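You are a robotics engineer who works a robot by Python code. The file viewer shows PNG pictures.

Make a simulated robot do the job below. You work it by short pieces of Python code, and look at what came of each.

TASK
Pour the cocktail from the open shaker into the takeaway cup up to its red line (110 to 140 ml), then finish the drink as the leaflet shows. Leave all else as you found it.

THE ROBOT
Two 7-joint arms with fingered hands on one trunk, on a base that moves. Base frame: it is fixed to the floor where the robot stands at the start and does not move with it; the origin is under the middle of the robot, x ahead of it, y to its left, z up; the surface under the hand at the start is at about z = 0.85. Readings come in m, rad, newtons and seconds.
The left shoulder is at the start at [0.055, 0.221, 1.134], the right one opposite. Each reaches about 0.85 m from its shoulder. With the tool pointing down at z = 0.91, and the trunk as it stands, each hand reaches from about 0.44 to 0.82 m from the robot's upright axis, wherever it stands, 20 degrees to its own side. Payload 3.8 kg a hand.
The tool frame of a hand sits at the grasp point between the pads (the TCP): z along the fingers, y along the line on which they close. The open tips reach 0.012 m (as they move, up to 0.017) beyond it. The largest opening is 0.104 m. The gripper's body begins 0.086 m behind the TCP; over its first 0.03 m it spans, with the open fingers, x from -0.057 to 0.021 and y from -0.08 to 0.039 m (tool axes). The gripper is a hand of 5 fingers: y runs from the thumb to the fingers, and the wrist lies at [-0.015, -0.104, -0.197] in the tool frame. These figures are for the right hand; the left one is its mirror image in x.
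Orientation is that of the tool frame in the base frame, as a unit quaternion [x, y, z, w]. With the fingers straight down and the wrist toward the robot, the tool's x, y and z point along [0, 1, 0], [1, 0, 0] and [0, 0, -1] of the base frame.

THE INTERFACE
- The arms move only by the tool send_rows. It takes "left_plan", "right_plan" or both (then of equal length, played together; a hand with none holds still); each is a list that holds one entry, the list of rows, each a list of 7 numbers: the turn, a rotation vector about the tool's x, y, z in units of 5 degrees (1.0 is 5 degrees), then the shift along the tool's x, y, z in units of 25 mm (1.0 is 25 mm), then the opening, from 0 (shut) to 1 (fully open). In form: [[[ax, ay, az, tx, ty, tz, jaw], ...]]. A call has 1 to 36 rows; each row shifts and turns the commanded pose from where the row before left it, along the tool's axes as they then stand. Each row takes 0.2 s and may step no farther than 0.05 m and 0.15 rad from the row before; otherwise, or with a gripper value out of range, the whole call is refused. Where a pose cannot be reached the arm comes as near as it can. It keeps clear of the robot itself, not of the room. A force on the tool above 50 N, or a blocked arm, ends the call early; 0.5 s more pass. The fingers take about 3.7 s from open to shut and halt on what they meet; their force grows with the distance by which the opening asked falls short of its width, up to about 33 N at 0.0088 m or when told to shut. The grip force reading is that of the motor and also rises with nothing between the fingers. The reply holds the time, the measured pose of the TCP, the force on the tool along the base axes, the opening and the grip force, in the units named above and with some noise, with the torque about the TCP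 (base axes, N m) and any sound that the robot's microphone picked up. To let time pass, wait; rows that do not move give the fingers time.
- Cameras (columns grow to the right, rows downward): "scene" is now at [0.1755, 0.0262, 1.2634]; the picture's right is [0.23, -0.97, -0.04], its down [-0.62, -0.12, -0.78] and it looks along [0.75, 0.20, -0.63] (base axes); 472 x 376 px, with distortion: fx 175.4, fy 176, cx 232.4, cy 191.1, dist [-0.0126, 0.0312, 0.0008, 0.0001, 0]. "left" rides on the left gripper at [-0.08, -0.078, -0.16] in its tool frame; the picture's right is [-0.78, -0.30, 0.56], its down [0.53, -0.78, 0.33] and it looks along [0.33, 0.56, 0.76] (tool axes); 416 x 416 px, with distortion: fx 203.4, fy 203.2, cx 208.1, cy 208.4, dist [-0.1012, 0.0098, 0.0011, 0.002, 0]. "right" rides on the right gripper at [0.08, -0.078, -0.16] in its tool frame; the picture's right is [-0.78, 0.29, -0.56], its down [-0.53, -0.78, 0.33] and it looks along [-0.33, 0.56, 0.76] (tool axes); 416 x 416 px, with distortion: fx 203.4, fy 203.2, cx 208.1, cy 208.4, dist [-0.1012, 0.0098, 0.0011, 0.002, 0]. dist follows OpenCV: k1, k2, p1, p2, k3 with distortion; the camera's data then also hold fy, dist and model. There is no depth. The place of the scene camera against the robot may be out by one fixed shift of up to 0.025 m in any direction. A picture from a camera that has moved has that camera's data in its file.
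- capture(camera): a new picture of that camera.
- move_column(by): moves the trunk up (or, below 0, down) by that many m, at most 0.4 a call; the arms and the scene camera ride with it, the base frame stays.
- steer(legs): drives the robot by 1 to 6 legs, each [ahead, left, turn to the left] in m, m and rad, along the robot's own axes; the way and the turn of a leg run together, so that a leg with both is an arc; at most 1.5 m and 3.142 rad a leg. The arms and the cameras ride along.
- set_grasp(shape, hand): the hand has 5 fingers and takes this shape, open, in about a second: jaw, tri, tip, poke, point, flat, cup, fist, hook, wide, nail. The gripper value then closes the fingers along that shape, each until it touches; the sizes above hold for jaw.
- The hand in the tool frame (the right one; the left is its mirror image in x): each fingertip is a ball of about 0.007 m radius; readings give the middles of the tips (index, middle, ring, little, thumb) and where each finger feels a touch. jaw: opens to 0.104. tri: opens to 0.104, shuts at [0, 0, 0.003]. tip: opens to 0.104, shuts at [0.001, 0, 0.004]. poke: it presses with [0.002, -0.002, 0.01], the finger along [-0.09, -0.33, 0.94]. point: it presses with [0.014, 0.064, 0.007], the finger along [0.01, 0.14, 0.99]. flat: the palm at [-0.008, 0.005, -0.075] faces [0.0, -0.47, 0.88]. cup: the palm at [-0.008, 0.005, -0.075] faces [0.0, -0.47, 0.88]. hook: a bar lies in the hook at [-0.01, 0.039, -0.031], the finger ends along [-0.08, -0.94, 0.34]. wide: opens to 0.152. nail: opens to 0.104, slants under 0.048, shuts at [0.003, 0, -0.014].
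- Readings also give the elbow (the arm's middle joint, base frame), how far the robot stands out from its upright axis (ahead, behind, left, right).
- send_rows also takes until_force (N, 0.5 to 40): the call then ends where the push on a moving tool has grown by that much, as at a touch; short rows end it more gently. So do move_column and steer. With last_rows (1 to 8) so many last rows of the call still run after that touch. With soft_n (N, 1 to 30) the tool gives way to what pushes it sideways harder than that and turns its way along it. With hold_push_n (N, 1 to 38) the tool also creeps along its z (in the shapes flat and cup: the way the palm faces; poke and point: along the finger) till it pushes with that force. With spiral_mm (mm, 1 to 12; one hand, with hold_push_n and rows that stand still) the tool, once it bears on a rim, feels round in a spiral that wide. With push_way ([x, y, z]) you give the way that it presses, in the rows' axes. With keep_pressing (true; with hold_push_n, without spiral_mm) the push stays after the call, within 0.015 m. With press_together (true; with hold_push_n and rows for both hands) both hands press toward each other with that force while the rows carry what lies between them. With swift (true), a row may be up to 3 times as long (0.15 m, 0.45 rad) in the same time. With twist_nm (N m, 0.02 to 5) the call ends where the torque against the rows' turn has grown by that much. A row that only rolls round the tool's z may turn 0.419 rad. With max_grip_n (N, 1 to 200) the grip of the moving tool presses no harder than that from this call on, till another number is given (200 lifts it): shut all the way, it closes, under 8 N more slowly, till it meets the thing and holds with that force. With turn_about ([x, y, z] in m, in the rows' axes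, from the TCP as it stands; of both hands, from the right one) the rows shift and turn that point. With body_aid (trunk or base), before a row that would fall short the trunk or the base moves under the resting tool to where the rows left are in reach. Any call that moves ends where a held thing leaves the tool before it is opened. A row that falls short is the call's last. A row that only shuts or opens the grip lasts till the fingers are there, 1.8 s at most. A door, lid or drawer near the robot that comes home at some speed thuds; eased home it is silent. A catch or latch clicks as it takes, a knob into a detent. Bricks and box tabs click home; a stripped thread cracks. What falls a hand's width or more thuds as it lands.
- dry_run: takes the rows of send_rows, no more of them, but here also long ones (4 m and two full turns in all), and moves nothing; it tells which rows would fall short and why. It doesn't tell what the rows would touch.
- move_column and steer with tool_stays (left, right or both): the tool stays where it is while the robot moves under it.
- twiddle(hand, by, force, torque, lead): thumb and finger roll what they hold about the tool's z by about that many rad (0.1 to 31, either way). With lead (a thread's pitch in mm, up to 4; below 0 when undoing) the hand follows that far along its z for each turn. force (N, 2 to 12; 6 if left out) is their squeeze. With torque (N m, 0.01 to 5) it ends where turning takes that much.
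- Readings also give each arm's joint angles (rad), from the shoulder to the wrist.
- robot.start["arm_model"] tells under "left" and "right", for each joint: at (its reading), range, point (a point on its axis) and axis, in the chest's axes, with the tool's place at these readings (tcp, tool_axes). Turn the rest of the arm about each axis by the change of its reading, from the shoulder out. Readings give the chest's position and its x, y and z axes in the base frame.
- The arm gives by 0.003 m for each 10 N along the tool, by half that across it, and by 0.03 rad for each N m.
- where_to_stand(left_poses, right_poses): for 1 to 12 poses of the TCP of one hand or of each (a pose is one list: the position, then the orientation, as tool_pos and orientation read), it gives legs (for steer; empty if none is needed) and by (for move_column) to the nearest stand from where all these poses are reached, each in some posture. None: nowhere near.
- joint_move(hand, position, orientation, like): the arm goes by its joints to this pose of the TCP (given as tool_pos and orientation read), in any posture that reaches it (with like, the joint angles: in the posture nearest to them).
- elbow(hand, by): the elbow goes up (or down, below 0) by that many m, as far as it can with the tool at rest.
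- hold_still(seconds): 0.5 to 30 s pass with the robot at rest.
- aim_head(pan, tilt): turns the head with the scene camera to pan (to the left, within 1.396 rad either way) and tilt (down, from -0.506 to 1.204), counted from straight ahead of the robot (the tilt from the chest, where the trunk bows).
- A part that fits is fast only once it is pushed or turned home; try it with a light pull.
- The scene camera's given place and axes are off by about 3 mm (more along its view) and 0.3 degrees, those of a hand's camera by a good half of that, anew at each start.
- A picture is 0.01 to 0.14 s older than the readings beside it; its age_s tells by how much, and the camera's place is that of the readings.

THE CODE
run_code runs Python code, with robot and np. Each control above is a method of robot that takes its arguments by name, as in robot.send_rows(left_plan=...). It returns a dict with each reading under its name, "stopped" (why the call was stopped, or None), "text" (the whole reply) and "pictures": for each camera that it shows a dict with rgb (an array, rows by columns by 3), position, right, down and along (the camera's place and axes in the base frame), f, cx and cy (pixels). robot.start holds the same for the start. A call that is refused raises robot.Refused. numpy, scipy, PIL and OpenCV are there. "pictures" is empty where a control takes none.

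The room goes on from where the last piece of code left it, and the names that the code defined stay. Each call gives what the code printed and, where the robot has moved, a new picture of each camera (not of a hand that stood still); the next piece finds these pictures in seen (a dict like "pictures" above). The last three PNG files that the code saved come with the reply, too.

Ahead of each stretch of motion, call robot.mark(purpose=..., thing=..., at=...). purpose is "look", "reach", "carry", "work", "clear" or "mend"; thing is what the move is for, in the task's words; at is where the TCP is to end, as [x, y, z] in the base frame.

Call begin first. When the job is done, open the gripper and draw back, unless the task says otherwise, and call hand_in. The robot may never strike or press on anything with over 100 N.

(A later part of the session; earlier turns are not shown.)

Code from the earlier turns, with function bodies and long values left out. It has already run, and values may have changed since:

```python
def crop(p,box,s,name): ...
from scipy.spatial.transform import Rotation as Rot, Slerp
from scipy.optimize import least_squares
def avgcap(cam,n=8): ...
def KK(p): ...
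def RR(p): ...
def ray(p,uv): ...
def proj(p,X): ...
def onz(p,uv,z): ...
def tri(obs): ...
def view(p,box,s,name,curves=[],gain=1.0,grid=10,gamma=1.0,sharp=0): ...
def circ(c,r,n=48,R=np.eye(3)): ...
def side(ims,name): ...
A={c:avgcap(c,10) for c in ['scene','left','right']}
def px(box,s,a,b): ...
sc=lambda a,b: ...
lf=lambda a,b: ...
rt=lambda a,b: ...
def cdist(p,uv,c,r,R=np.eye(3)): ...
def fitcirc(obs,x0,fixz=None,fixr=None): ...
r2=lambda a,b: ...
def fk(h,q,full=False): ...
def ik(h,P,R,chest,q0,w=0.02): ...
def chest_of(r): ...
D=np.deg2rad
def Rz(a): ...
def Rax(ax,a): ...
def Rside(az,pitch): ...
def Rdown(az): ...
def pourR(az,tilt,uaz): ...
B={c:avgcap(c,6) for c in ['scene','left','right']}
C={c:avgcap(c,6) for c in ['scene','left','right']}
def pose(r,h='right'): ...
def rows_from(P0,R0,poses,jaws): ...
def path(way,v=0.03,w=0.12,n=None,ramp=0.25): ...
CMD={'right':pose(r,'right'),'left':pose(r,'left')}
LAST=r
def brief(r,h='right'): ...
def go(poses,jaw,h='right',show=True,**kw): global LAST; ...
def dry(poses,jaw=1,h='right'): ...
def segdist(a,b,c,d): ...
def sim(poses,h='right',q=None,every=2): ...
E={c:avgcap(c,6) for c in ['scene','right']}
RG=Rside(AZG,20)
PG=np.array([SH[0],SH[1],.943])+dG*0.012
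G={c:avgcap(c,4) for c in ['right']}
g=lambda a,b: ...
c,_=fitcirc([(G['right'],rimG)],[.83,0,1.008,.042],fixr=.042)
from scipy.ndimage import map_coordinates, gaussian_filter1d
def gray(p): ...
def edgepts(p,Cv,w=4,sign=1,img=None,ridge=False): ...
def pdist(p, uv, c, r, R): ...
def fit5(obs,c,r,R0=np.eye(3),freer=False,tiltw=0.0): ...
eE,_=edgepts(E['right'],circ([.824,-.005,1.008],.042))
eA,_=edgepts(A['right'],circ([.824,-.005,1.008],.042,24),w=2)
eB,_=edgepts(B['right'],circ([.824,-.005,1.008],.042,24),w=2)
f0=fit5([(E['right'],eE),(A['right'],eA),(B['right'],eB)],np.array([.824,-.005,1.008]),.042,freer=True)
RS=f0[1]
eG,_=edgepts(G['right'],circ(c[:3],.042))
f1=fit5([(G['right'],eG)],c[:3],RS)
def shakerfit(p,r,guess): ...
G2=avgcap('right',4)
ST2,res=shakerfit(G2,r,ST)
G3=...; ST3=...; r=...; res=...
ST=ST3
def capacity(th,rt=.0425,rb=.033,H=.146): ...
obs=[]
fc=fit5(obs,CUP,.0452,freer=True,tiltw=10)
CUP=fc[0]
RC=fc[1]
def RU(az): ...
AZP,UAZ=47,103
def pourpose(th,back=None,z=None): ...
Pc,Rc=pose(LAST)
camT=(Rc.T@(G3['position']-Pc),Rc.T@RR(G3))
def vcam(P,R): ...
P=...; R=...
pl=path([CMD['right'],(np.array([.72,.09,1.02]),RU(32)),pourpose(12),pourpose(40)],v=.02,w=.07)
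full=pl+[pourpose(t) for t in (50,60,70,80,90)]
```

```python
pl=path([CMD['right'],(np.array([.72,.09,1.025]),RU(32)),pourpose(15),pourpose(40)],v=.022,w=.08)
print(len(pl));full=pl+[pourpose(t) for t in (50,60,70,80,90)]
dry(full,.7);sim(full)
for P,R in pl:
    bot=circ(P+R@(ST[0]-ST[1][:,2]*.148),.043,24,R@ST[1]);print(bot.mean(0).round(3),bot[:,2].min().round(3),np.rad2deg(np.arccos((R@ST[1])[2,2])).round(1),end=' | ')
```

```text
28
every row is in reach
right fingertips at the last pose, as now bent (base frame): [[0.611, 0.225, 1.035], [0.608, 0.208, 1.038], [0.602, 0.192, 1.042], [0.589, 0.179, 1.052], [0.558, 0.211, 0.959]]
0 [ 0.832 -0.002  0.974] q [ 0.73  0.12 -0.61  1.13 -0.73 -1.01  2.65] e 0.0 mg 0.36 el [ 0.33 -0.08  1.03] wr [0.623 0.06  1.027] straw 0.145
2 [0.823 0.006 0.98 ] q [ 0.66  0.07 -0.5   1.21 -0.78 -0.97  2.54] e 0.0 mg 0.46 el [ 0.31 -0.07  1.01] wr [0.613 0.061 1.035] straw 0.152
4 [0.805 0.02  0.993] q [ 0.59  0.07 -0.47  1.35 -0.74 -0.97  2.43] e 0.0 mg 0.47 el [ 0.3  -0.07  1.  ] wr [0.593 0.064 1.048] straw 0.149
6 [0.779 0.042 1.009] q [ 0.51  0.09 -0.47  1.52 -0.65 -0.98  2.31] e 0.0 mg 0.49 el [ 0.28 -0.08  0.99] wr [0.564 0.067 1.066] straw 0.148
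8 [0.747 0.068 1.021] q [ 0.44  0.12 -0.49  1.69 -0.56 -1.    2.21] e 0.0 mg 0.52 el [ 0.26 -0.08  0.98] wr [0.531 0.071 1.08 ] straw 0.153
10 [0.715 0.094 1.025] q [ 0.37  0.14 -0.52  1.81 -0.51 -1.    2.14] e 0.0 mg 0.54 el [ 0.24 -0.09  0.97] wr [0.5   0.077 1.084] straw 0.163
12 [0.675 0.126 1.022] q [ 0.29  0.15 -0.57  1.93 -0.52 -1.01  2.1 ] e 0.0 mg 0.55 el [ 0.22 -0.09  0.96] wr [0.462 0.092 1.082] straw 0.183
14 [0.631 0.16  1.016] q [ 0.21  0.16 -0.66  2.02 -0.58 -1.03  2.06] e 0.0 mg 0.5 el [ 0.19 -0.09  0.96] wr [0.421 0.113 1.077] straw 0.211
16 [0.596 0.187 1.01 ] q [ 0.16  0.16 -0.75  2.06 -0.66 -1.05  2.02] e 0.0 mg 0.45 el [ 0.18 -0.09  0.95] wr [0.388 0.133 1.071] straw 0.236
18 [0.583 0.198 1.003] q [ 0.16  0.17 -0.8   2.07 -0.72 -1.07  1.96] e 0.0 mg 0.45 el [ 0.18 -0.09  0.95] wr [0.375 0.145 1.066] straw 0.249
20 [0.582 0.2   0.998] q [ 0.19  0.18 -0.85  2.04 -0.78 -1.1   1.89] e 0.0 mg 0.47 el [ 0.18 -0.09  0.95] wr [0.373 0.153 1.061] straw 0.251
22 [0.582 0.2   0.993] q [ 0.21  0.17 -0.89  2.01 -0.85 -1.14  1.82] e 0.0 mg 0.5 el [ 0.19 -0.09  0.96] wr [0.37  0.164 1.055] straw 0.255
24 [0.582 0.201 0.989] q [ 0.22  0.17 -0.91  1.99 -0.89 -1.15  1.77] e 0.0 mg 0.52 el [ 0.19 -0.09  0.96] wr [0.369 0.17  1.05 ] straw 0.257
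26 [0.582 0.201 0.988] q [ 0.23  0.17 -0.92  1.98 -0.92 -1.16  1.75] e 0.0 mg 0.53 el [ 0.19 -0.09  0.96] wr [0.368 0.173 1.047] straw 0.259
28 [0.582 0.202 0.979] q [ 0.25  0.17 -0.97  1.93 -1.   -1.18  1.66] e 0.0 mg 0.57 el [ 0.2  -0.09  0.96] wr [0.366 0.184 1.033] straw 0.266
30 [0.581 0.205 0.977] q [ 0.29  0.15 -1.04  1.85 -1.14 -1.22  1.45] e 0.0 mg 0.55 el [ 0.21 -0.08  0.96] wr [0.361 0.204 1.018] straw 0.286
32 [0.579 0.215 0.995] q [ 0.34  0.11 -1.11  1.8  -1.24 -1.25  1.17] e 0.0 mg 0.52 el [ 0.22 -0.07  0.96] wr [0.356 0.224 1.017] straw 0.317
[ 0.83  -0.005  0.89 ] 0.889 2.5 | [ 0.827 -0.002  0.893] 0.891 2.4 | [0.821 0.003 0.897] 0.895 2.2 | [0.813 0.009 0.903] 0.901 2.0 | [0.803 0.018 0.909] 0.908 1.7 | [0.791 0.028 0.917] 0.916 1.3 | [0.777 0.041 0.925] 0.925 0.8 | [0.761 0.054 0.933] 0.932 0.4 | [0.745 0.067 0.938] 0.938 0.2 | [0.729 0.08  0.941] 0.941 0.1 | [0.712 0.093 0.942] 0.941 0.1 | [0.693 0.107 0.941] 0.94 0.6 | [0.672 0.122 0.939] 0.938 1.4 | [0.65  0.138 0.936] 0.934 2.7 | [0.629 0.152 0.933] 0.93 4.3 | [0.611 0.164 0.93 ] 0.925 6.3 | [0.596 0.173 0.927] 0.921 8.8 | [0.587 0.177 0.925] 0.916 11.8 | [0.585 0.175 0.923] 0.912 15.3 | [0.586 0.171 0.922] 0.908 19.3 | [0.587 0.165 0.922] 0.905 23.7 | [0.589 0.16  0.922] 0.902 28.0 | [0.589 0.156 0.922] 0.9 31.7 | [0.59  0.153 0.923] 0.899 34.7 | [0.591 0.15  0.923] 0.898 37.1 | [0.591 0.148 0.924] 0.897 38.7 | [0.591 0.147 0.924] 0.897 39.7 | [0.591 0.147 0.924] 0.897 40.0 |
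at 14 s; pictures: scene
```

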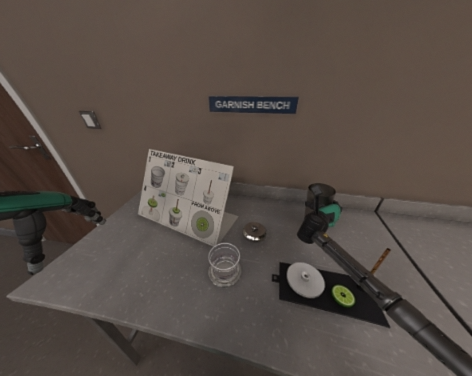

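```python
robot.mark(purpose='carry',thing='shaker',at=pl[-1][0].tolist())
r=go(pl,.7)
rh=robot.hold_still(seconds=2);print(rh['text'])
H={c:avgcap(c,5) for c in ['scene','left','right']}
ST4,res=shakerfit(H['right'],r,ST);print(ST4[0],ST4[1][:,2],res)
P,R=pose(r)
cv=[circ(CUP,RC,24),circ([*CUP[:2],.891],.04,24),circ(P+R@ST4[0],RS,24,R@ST4[1])]
view(H['right'],(0,130,290,416),4,'a.png',gain=1.7,sharp=1,curves=cv,grid=20)
view(H['left'],(290,0,416,180),6,'b.png',gain=1.5,sharp=1,curves=cv,grid=20)
view(H['scene'],(180,180,330,320),6,'c.png',gain=1.5,sharp=1,curves=cv,grid=20)
```

```text
t 19.8 stopped None
 pos [0.5805 0.2012 0.9907] err mm [-1.5  0.6  3.3] rot err deg [0.32 0.08 0.38]
  right_force: [0.0, 0.4, -3.9]
  right_wrist_torque: [0.08, 0.02, 0.0]
  right_width: 0.0876
  right_finger_force: 33.0
  right_fingertips: [[0.0062, 0.0494, 0.004], [-0.0107, 0.0499, 0.0053], [-0.0278, 0.0479, -0.0001], [-0.0432, 0.0479, -0.0139], [0.0006, -0.0442, 0.0041]]
  right_touch: [[0.006, 0.0452, 0.001], [-0.0108, 0.0434, 0.0057], [-0.0273, 0.0433, 0.0023], -, [0.0014, -0.0406, -0.0018]]
  right_joint angles: [0.707, 0.394, -1.342, 1.997, -0.634, -1.491, 2.073]
  right_elbow: [0.3048, -0.1497, 1.0244]
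  right joints allow a turn about the tool's z of: [1.571, -6.283]
  chest position: [0.0847, 0.1562, 1.2427]
time: 21.8
left_tool_pos: [0.4057, 0.5536, 1.1044]
left_orientation: [0.707, 0.707, -0.002, -0.001]
left_force: [-0.4, 0.1, -0.1]
left_mean force: [0.04, 0.1, 0.04]
left_wrist_torque: [-0.01, -0.03, 0.0]
left_width: 0.1035
left_finger_force: 0.1
left_shape: jaw
left_fingertips: [[-0.0058, 0.0577, 0.0034], [0.0108, 0.0587, 0.0037], [0.0275, 0.0592, -0.0009], [0.0435, 0.0574, -0.0189], [0.0005, -0.0586, 0.0028]]
left_joint angles: [-0.103, 0.717, 0.881, 2.449, 1.117, -1.915, 0.145]
left_elbow: [0.11, 0.59, 1.0358]
right_tool_pos: [0.5805, 0.2014, 0.9909]
right_orientation: [0.753, 0.489, 0.439, 0.045]
right_force: [-0.9, -0.4, -3.2]
right_mean force: [0.19, -0.05, -3.62]
right_wrist_torque: [0.08, 0.01, -0.02]
right_width: 0.0871
right_finger_force: 33.4
right_shape: jaw
right_fingertips: [[0.0062, 0.0494, 0.004], [-0.0107, 0.0499, 0.0053], [-0.0267, 0.0484, -0.0003], [-0.0432, 0.0479, -0.0139], [-0.0013, -0.0436, 0.004]]
right_touch: [[0.0064, 0.0448, 0.0026], [-0.0109, 0.0451, 0.0054], [-0.0273, 0.0433, 0.0017], -, [-0.0001, -0.0399, -0.0019]]
right_joint angles: [0.707, 0.394, -1.342, 1.997, -0.632, -1.491, 2.073]
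right_elbow: [0.3048, -0.1497, 1.0244]
trunk travel left (down, up): [-0.313, 0.143]
robot x, y, heading: [0.1029, 0.1555, 0.003]
stands out: [0.531, 0.392, 0.499, 0.363]
chest position: [0.0847, 0.1562, 1.2427]
chest axes: [[0.9984, 0.0041, -0.056], [-0.0041, 1.0, -0.0001], [0.056, 0.0003, 0.9984]]
head pan, tilt: [0.234, 0.524]
[ 0.0592 -0.0036 -0.0253] [ 0.9339 -0.0407 -0.3551] 0.20535357633590287
at 22 s; pictures: scene, right, a.png, b.png, c.png
```

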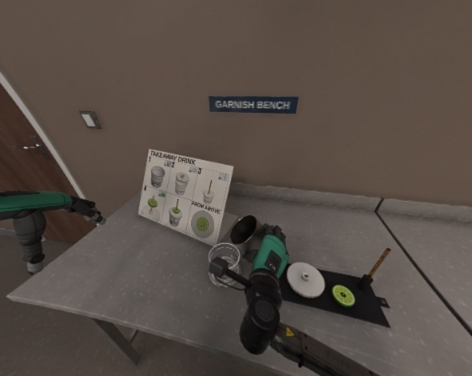

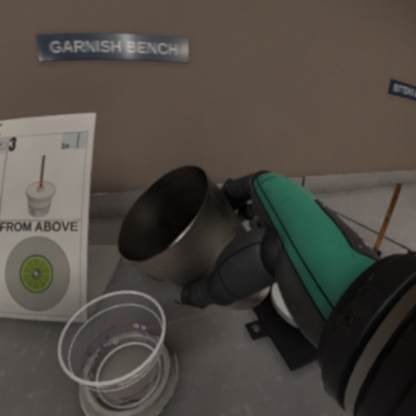

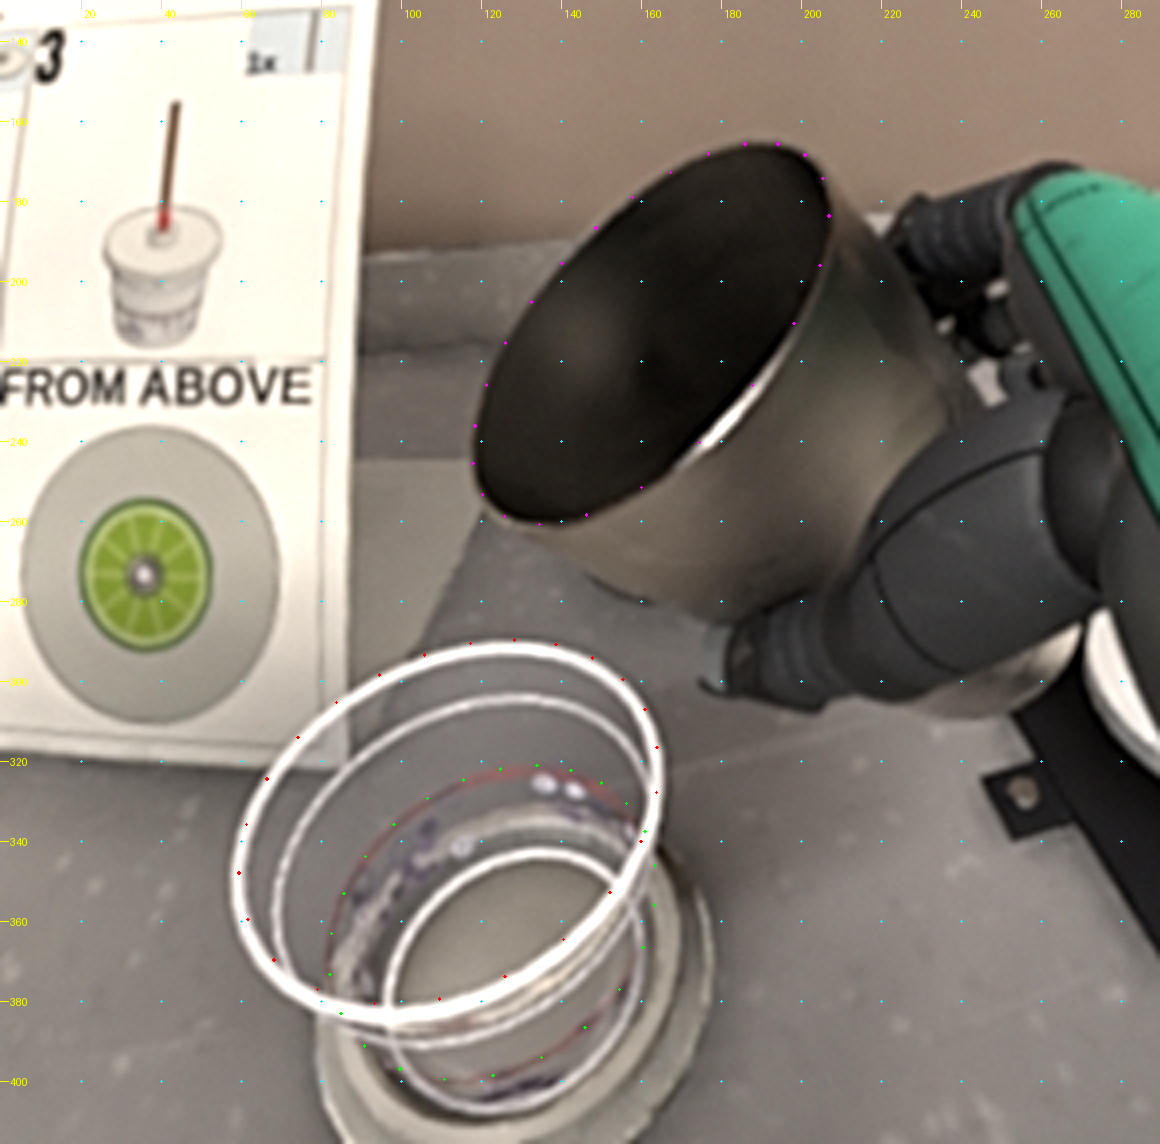

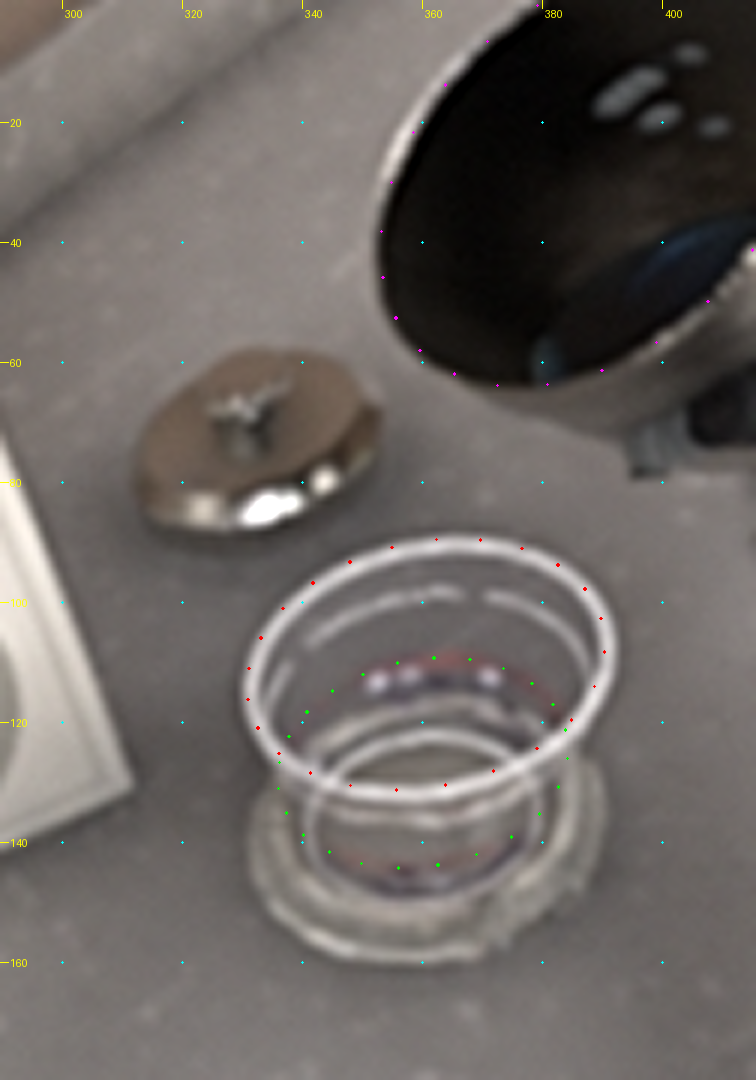

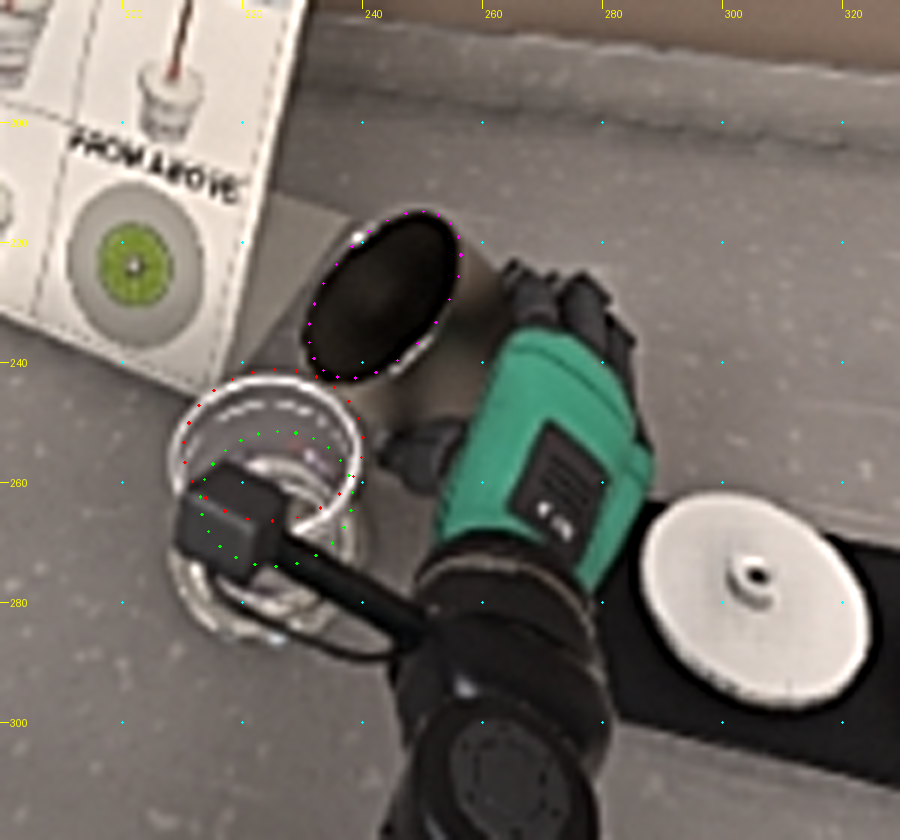

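```python
from scipy.optimize import brentq
def shworld(r):
    P,R=pose(r);return P+R@ST[0],R@ST[1]
def wallhit(p,uv,c,Rs,rt=.0425,rb=.033,Hh=.146):
    d=ray(p,uv);o=p['position'];ax=Rs[:,2]
    t0=((c-o)@ax)/(d@ax)
    def f(t):
        X=o+t*d-c;h=-X@ax;return np.linalg.norm(X+h*ax)-(rt+(rb-rt)*h/Hh)
    return o+brentq(f,t0+1e-3,t0+.4)*d
def volume(c,Rs,z,rt=.0425,rb=.033,Hh=.146):
    ax=Rs[:,2];s=np.hypot(ax[0],ax[1]);h=(np.arange(400)+.5)/400*Hh;r=rt+(rb-rt)*h/Hh
    x0=((c[2]-h*ax[2])-z)/s;a=np.clip(x0/r,-1,1)
    return np.sum(r*r*(np.arccos(a)-a*np.sqrt(1-a*a)))*Hh/400*1e6
c,Rs=shworld(rh);print('tilt',np.rad2deg(np.arccos(Rs[2,2])))
for q in [(555,340),(580,292),(620,262),(680,232),(740,217)]:
    X=wallhit(H['left'],px((290,0),6,*q),c,Rs);print(X,volume(c,Rs,X[2]))
# cup refit with the close view
e,st=edgepts(H['right'],circ(CUP,RC,48),w=3,ridge=True);obs2=[(H['right'],e)]
e,st=edgepts(H['left'],circ(CUP,RC,48),w=3,ridge=True);obs2.append((H['left'],e))
fc=fit5(obs+obs2,CUP,RC,freer=True,tiltw=10);print(fc[0],fc[1],fc[3])
fc=fit5(obs[3:]+obs2[:1],CUP,RC,freer=True,tiltw=10);print(fc[0],fc[1],fc[3])
def redimg(p):
    a=np.asarray(p['rgb'],np.float32);return a[...,0]-(a[...,1]+a[...,2])/2
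ob=[]
for p in [H['right'],H['left'],A['left'],B['right']]:
    e,st=edgepts(p,circ([*CUP[:2],.891],.04,48),w=2.5,ridge=True,img=redimg(p));ob.append((p,e[st>np.percentile(st,35)]))
fr=fit5(ob,np.r_[CUP[:2],.891],.04,freer=True,tiltw=10);print('red',fr[0],fr[1],fr[3])
ob=[]
for p in [H['right'],H['left'],C['right'],B['right']]:
    e,st=edgepts(p,circ([*CUP[:2],.861],.035,48),w=2.5,ridge=True);ob.append((p,e[st>np.percentile(st,20)]))
fb=fit5(ob,np.r_[CUP[:2],.861],.035,freer=True,tiltw=10);print('bottom',fb[0],fb[1],fb[3])
view(H['left'],(340,0,416,80),12,'b.png',gain=4,gamma=.8,grid=10)
```

```text
tilt 39.750886254268835
[0.6092 0.2026 0.9568] 135.8649478770262
[0.6175 0.1865 0.9586] 145.25661526619734
[0.62   0.1702 0.957 ] 136.62799936741916
[0.6176 0.1515 0.9558] 130.39877621652414
[0.6108 0.1374 0.9541] 121.8602108075697
[0.5569 0.2913 0.9352] 0.044912451343688466 0.503011902399383
[0.5586 0.2924 0.9325] 0.045523205011176154 0.22272103992602071
red [0.5565 0.2914 0.8926] 0.03908205743607022 0.30042267208672724
bottom [0.5573 0.2917 0.8609] 0.03388760072911332 0.4393130031677306
at 22 s; pictures: b.png
```

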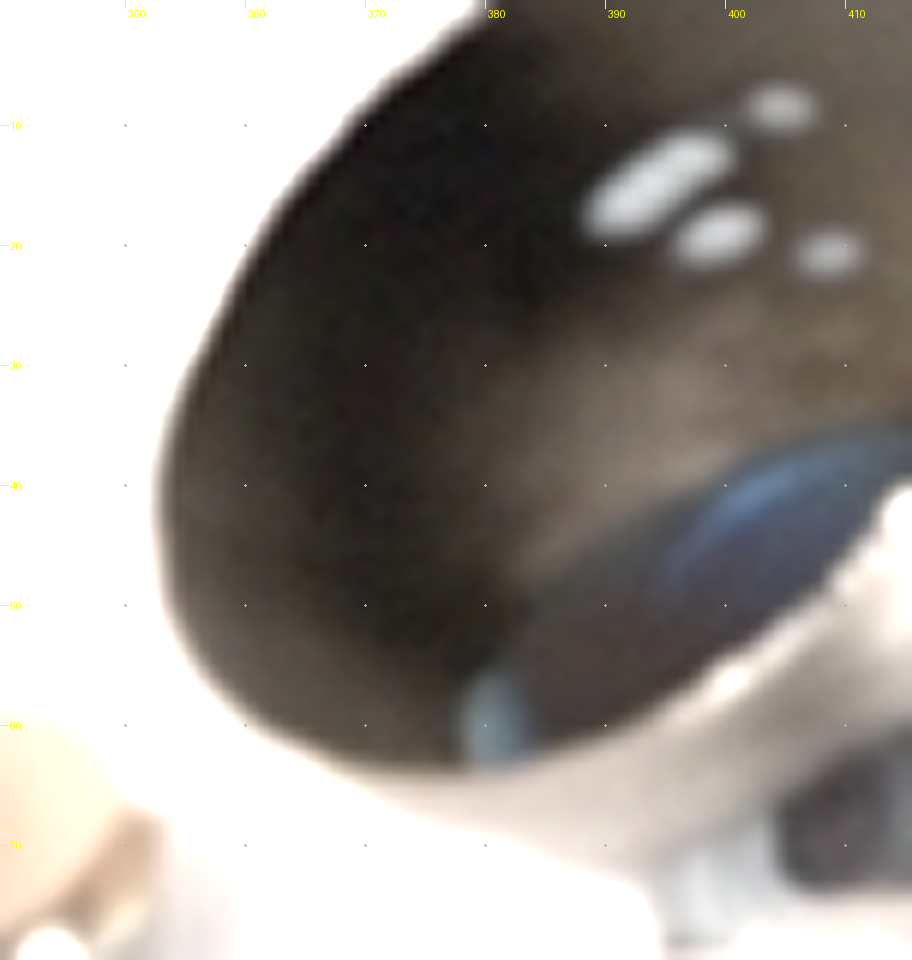

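```python
CUP=np.array([.5572,.2915,.935]);ZR=.892
CMD['right']=pose(rh);LAST=rh
def tipto(t0,t1,n):
    u=(np.arange(n)+.5)/n;vel=np.minimum(1,np.minimum(u,1-u)/.3);s=np.cumsum(vel)/vel.sum()
    return [pourpose(t0+(t1-t0)*x) for x in s]
robot.mark(purpose='work',thing='pour the cocktail from the shaker into the takeaway cup',at=pourpose(80)[0].tolist())
r=go(tipto(40,63,10),.7)
def lookpour(r,n=3):
    global H
    H={c:avgcap(c,n) for c in ['left','right']}
    c,Rs=shworld(r);rimw=circ(c,RS,72,Rs);print('tilt',np.rad2deg(np.arccos(Rs[2,2])),'lip',rimw[rimw[:,2].argmin()])
    view(H['right'],(0,150,230,416),5,'a.png',gain=1.7,sharp=1,grid=20,gamma=.85)
    view(H['left'],(320,10,416,170),8,'b.png',gain=1.8,sharp=1,grid=10,gamma=.7)
lookpour(r)
print(shakerfit(H['right'],r,ST))
```

```text
t 24.1 stopped None
 pos [0.5806 0.2022 0.972 ] err mm [ 0.2 -1.8 -1.5] rot err deg [ 0.05  0.15 -0.3 ]
  right_force: [0.3, -0.3, -4.2]
  right_wrist_torque: [0.08, 0.05, -0.03]
  right_width: 0.0872
  right_finger_force: 32.9
  right_fingertips: [[0.0062, 0.0494, 0.004], [-0.0107, 0.0499, 0.0053], [-0.0267, 0.0484, -0.0003], [-0.0432, 0.0479, -0.0139], [0.0004, -0.0438, 0.0037]]
  right_touch: [[0.007, 0.0449, 0.0016], [-0.0111, 0.0447, 0.0044], [-0.0271, 0.0428, 0.0017], -, [0.0003, -0.0399, -0.0006]]
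  right_joint angles: [0.791, 0.326, -1.491, 1.876, -0.733, -1.595, 1.824]
  right_elbow: [0.3211, -0.1276, 1.0296]
  right joints allow a turn about the tool's z of: [1.396, -2.443]
  chest position: [0.0847, 0.1562, 1.2427]
tilt 62.91649922261571 lip [0.5595 0.2758 0.9642]
((array([ 0.0603, -0.001 , -0.0274]), array([[ 0.3744,  0.0689,  0.9247],
       [ 0.2068, -0.9783, -0.0108],
       [ 0.9039,  0.1953, -0.3805]])), np.float64(0.1755605299826049))
at 25 s; pictures: scene, right, a.png, b.png
```

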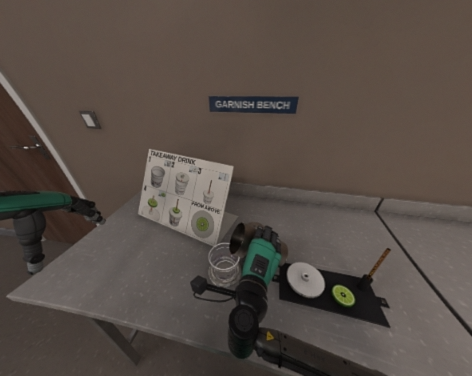

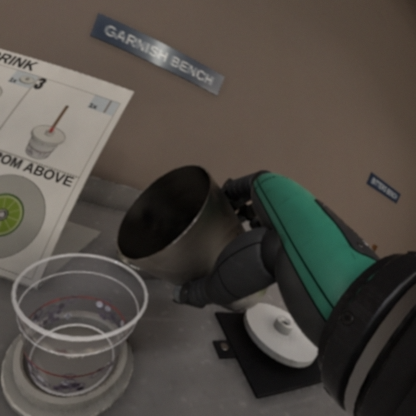

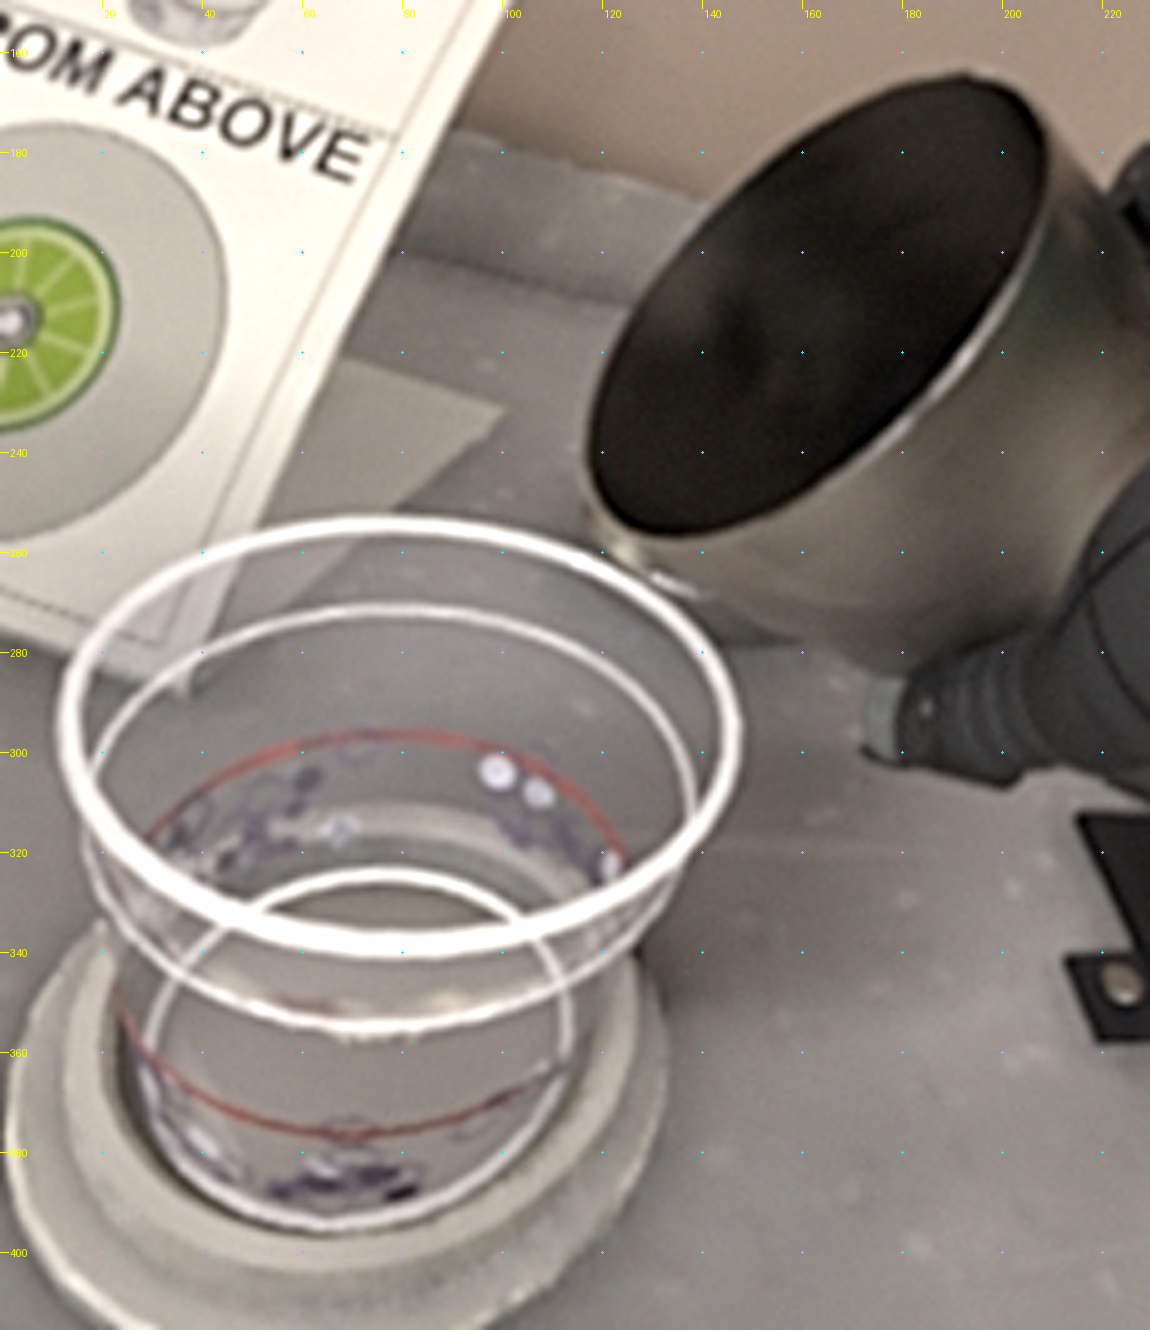

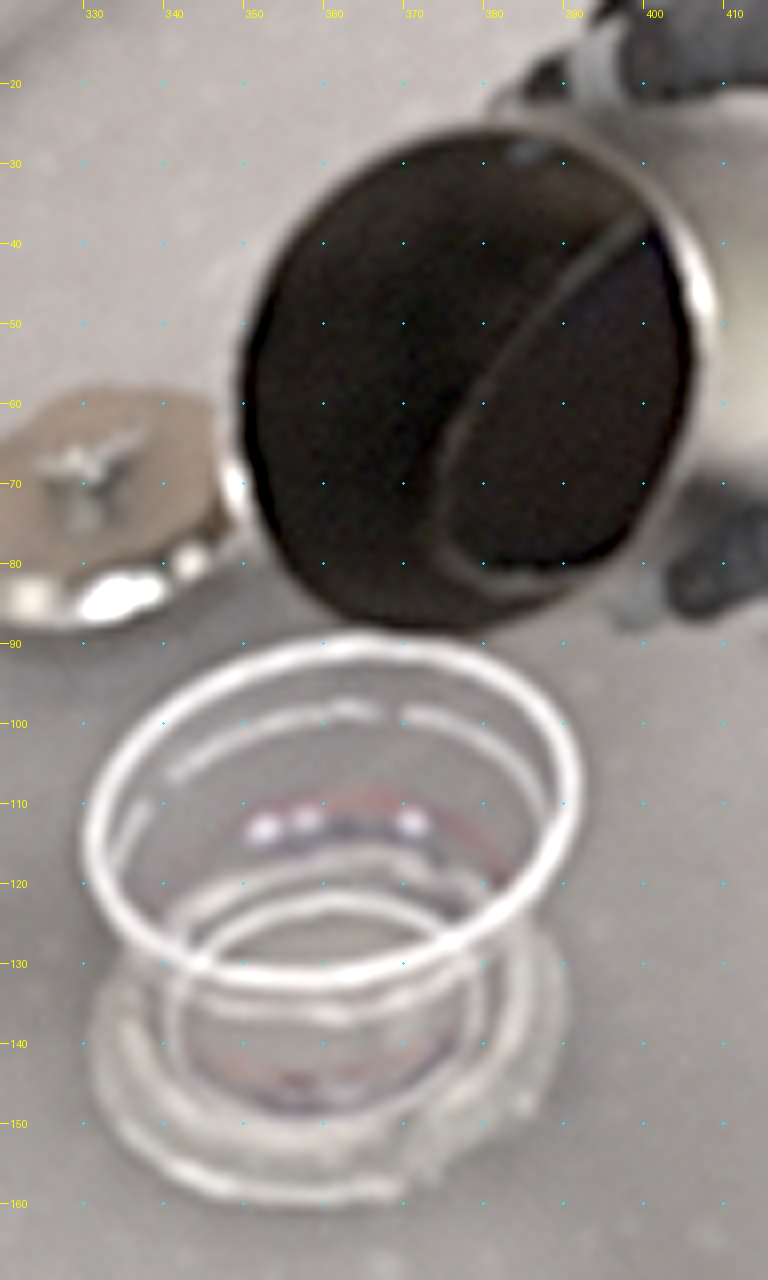

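```python
def shakerfit2(Hh,r,guess):
    P,R=pose(r);c=P+R@guess[0];Rs=R@guess[1]
    for w in (6,2.5):
        ob=[]
        for p in (Hh['right'],Hh['left']):
            e,st=edgepts(p,circ(c,RS,48,Rs),w=w,img=np.minimum(gray(p),70));m=(st>0.25*np.median(st))&(e[:,0]<413)&(e[:,1]>2);ob.append((p,e[m]))
        c,_,Rs,res=fit5(ob,c,RS,Rs)
    c1,_,R1,res1=fit5(ob[:1],c,RS,Rs);c2,_,R2,res2=fit5(ob[1:],c,RS,Rs,tiltw=.3)
    return (R.T@(c1-P),R.T@R1),(c1,R1,res1),(c2,R2,res2)
STn,a1,a2=shakerfit2(H,r,ST)
for c,Rs,res in (a1,a2):
    rimw=circ(c,RS,72,Rs);print(c,Rs[:,2],np.rad2deg(np.arccos(Rs[2,2])),res,rimw[rimw[:,2].argmin()])
print(STn[0],STn[1][:,2])
c,Rs,_=a2
for q in [(640,208),(560,275),(490,360),(445,440),(432,520),(455,575),(520,592)]:
    X=wallhit(H['left'],px((320,10),8,*q),c,Rs);print(X,volume(c,Rs,X[2]))
```

```text
[0.5654 0.2571 1.0057] [-0.2005  0.8447  0.4962] 60.249061920897724 0.16913775598307526 [0.5592 0.2775 0.9685]
[0.5669 0.2562 1.0066] [-0.1745  0.8657  0.4692] 62.0177246304093 0.17803675948209985 [0.5645 0.2763 0.9688]
[ 0.0603 -0.001  -0.0274] [ 0.9245 -0.0102 -0.381 ]
[0.6203 0.1566 0.9631] 219.9850774531709
[0.6195 0.1778 0.9608] 199.81224850784756
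[0.6134 0.2014 0.9576] 173.716205531405
[0.6032 0.222  0.9559] 160.30542798992374
[0.5878 0.2388 0.9548] 151.31869544601687
[0.5711 0.2478 0.9561] 161.41563672512518
[0.5566 0.2454 0.9583] 179.0058641944456
at 25 s; pictures: none, as the robot has not moved
```

```python
ST=STn
def tiprows(t0,t1,n):
    # blend away the small difference between where the hand is and the nominal pour pose
    Pn,Rn=pourpose(t0);P,R=CMD['right'];dP=P-Pn;dR=Rot.from_matrix(R@Rn.T).as_rotvec()
    return [(p+dP*(1-(i+1)/n),Rot.from_rotvec(dR*(1-(i+1)/n)).as_matrix()@q) for i,(p,q) in enumerate(tipto(t0,t1,n))]
CMD['right']=pose(r)
robot.mark(purpose='work',thing='pour the cocktail from the shaker into the takeaway cup',at=pourpose(78)[0].tolist())
r=go(tiprows(60.3,73,12),.7)
p1=robot.capture(camera='right')['pictures']['right']
lookpour(r,2)
view(p1,(0,150,230,416),4,'c.png',gain=1.7,grid=20,gamma=.85)
```

```text
t 28.6 stopped None
 pos [0.5795 0.2058 0.9801] err mm [0.1 1.  0.9] rot err deg [-0.03  0.23  0.01]
  right_force: [-0.3, 0.8, -2.6]
  right_wrist_torque: [0.12, 0.0, -0.02]
  right_width: 0.0836
  right_finger_force: 33.4
  right_fingertips: [[0.0051, 0.0484, 0.0048], [-0.0103, 0.0475, 0.0039], [-0.0279, 0.0454, 0.0], [-0.0426, 0.0462, -0.0133], [0.0022, -0.0436, 0.0038]]
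  right_touch: [[0.005, 0.0448, 0.0029], [-0.011, 0.0445, 0.0037], [-0.0277, 0.0403, 0.0007], -, [0.0016, -0.04, -0.0009]]
  right_joint angles: [0.833, 0.286, -1.539, 1.845, -0.771, -1.644, 1.634]
  right_elbow: [0.3283, -0.1187, 1.0346]
  right joints allow a turn about the tool's z of: [1.222, -2.443]
  chest position: [0.0847, 0.1563, 1.2427]
tilt 72.97766714815991 lip [0.5589 0.2785 0.9595]
at 30 s; pictures: scene, right, a.png, b.png, c.png
```

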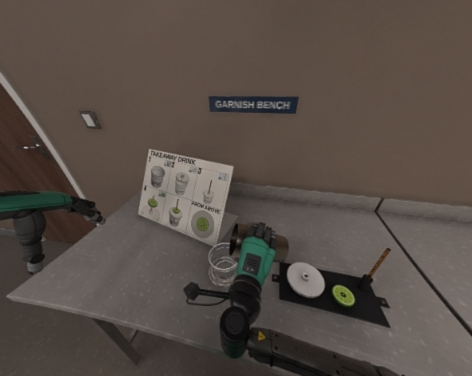

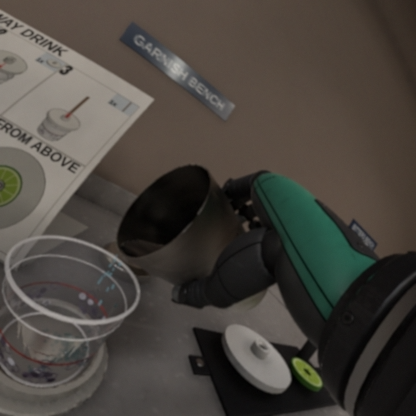

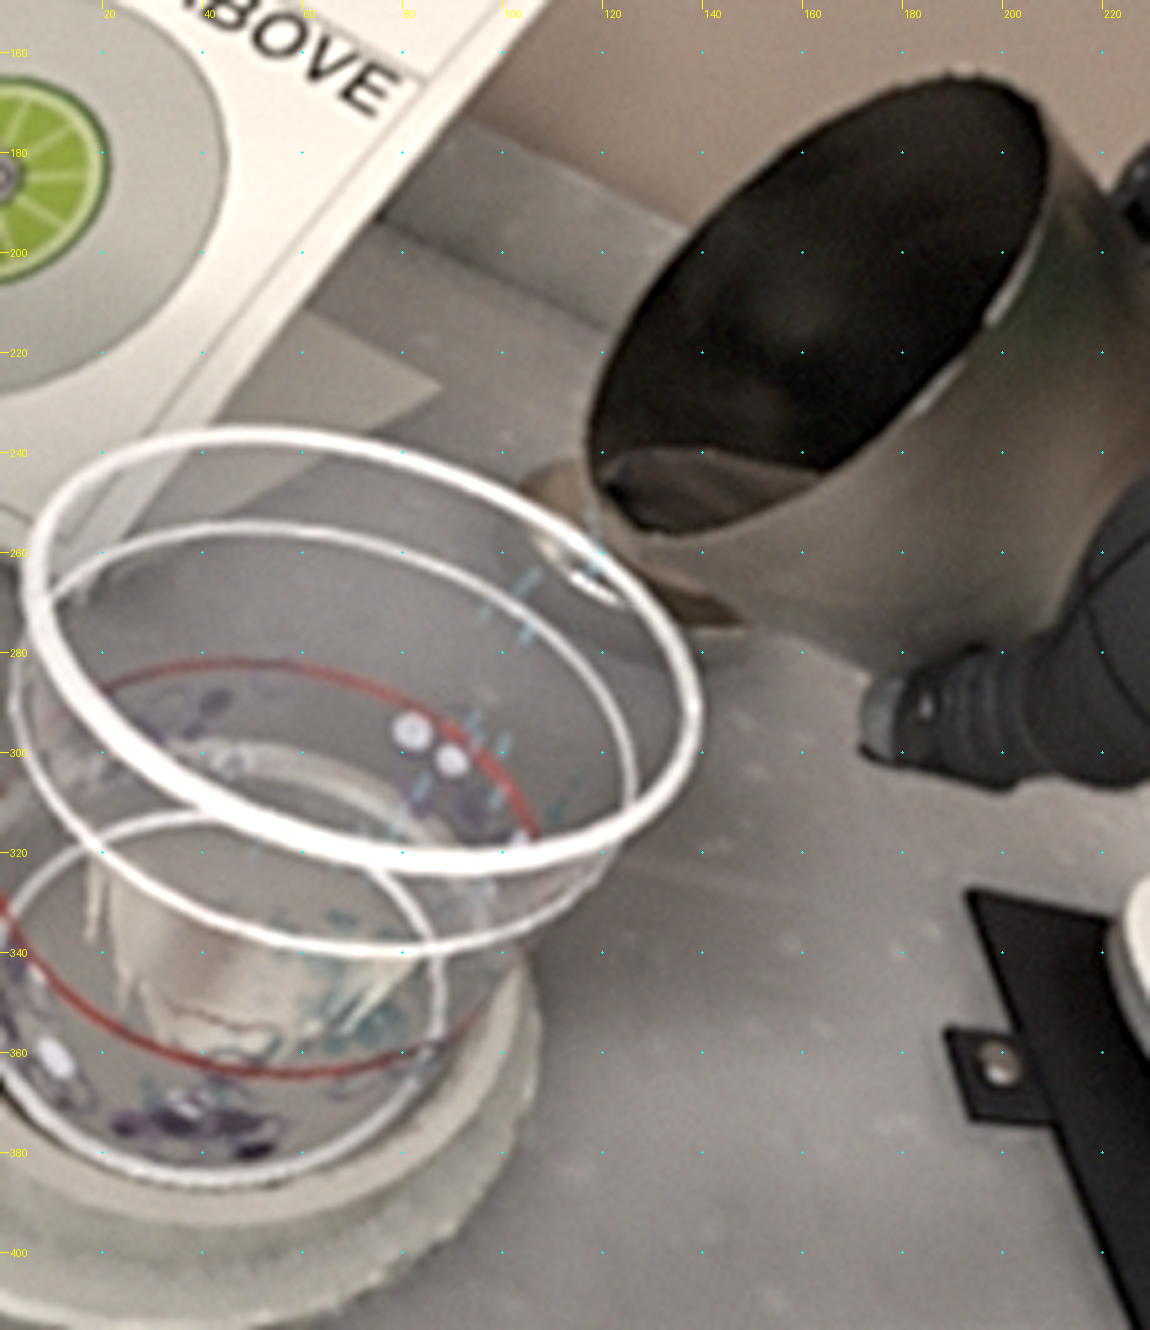

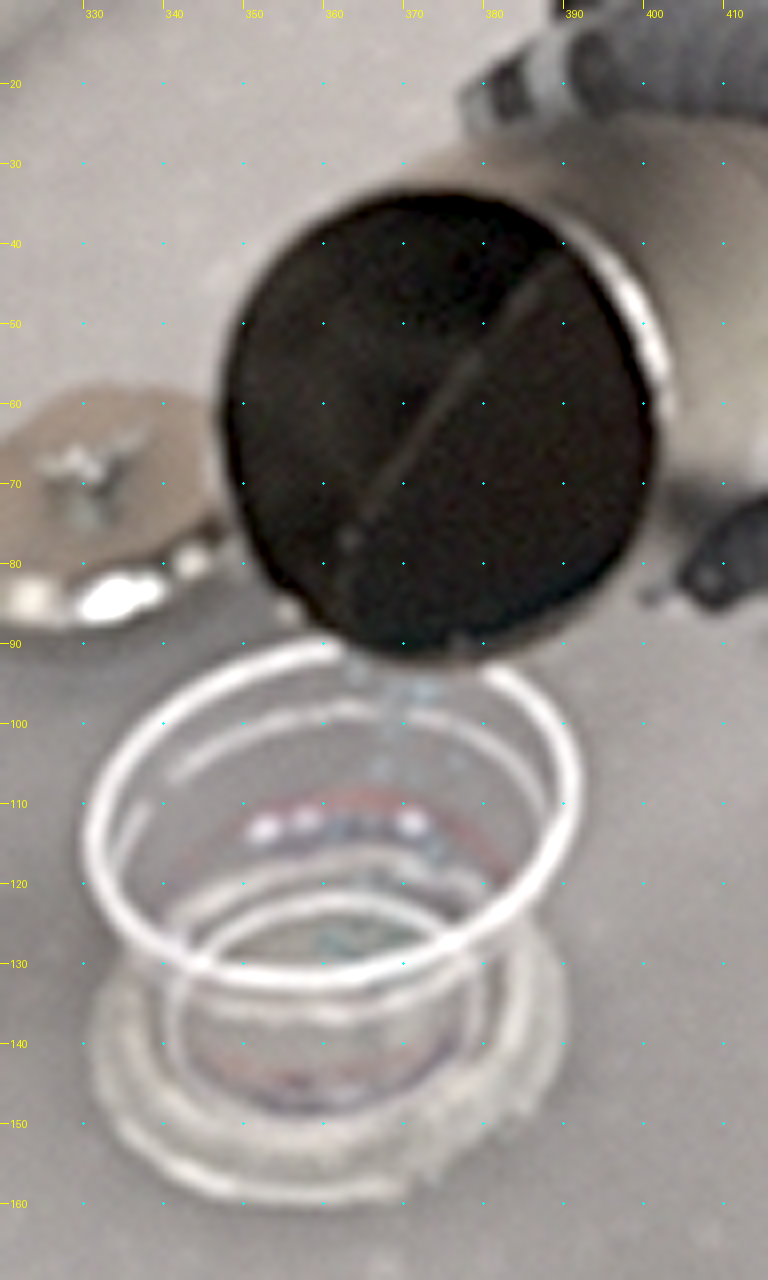

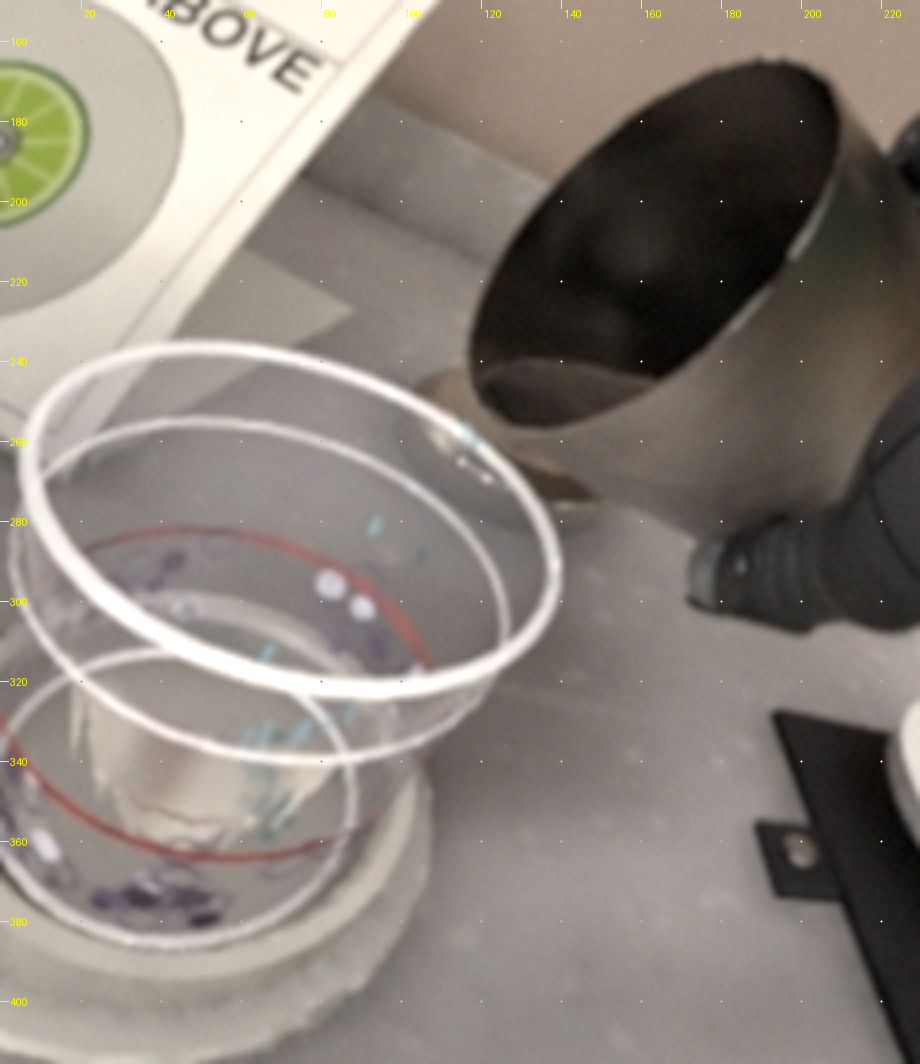

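```python
rh=robot.hold_still(seconds=2);print(rh['time'],rh['right_mean force'],rh['right_width'],rh['right_touch'])
lookpour(rh,1)
```

```text
35.4 [0.03, -0.02, -3.57] 0.0836 [[0.0057, 0.0455, 0.0029], [-0.0107, 0.0439, 0.004], [-0.0266, 0.0413, 0.0011], None, [0.0022, -0.0395, -0.0005]]
tilt 72.97766714815991 lip [0.5591 0.278  0.9597]
at 35 s; pictures: scene, a.png, b.png
```

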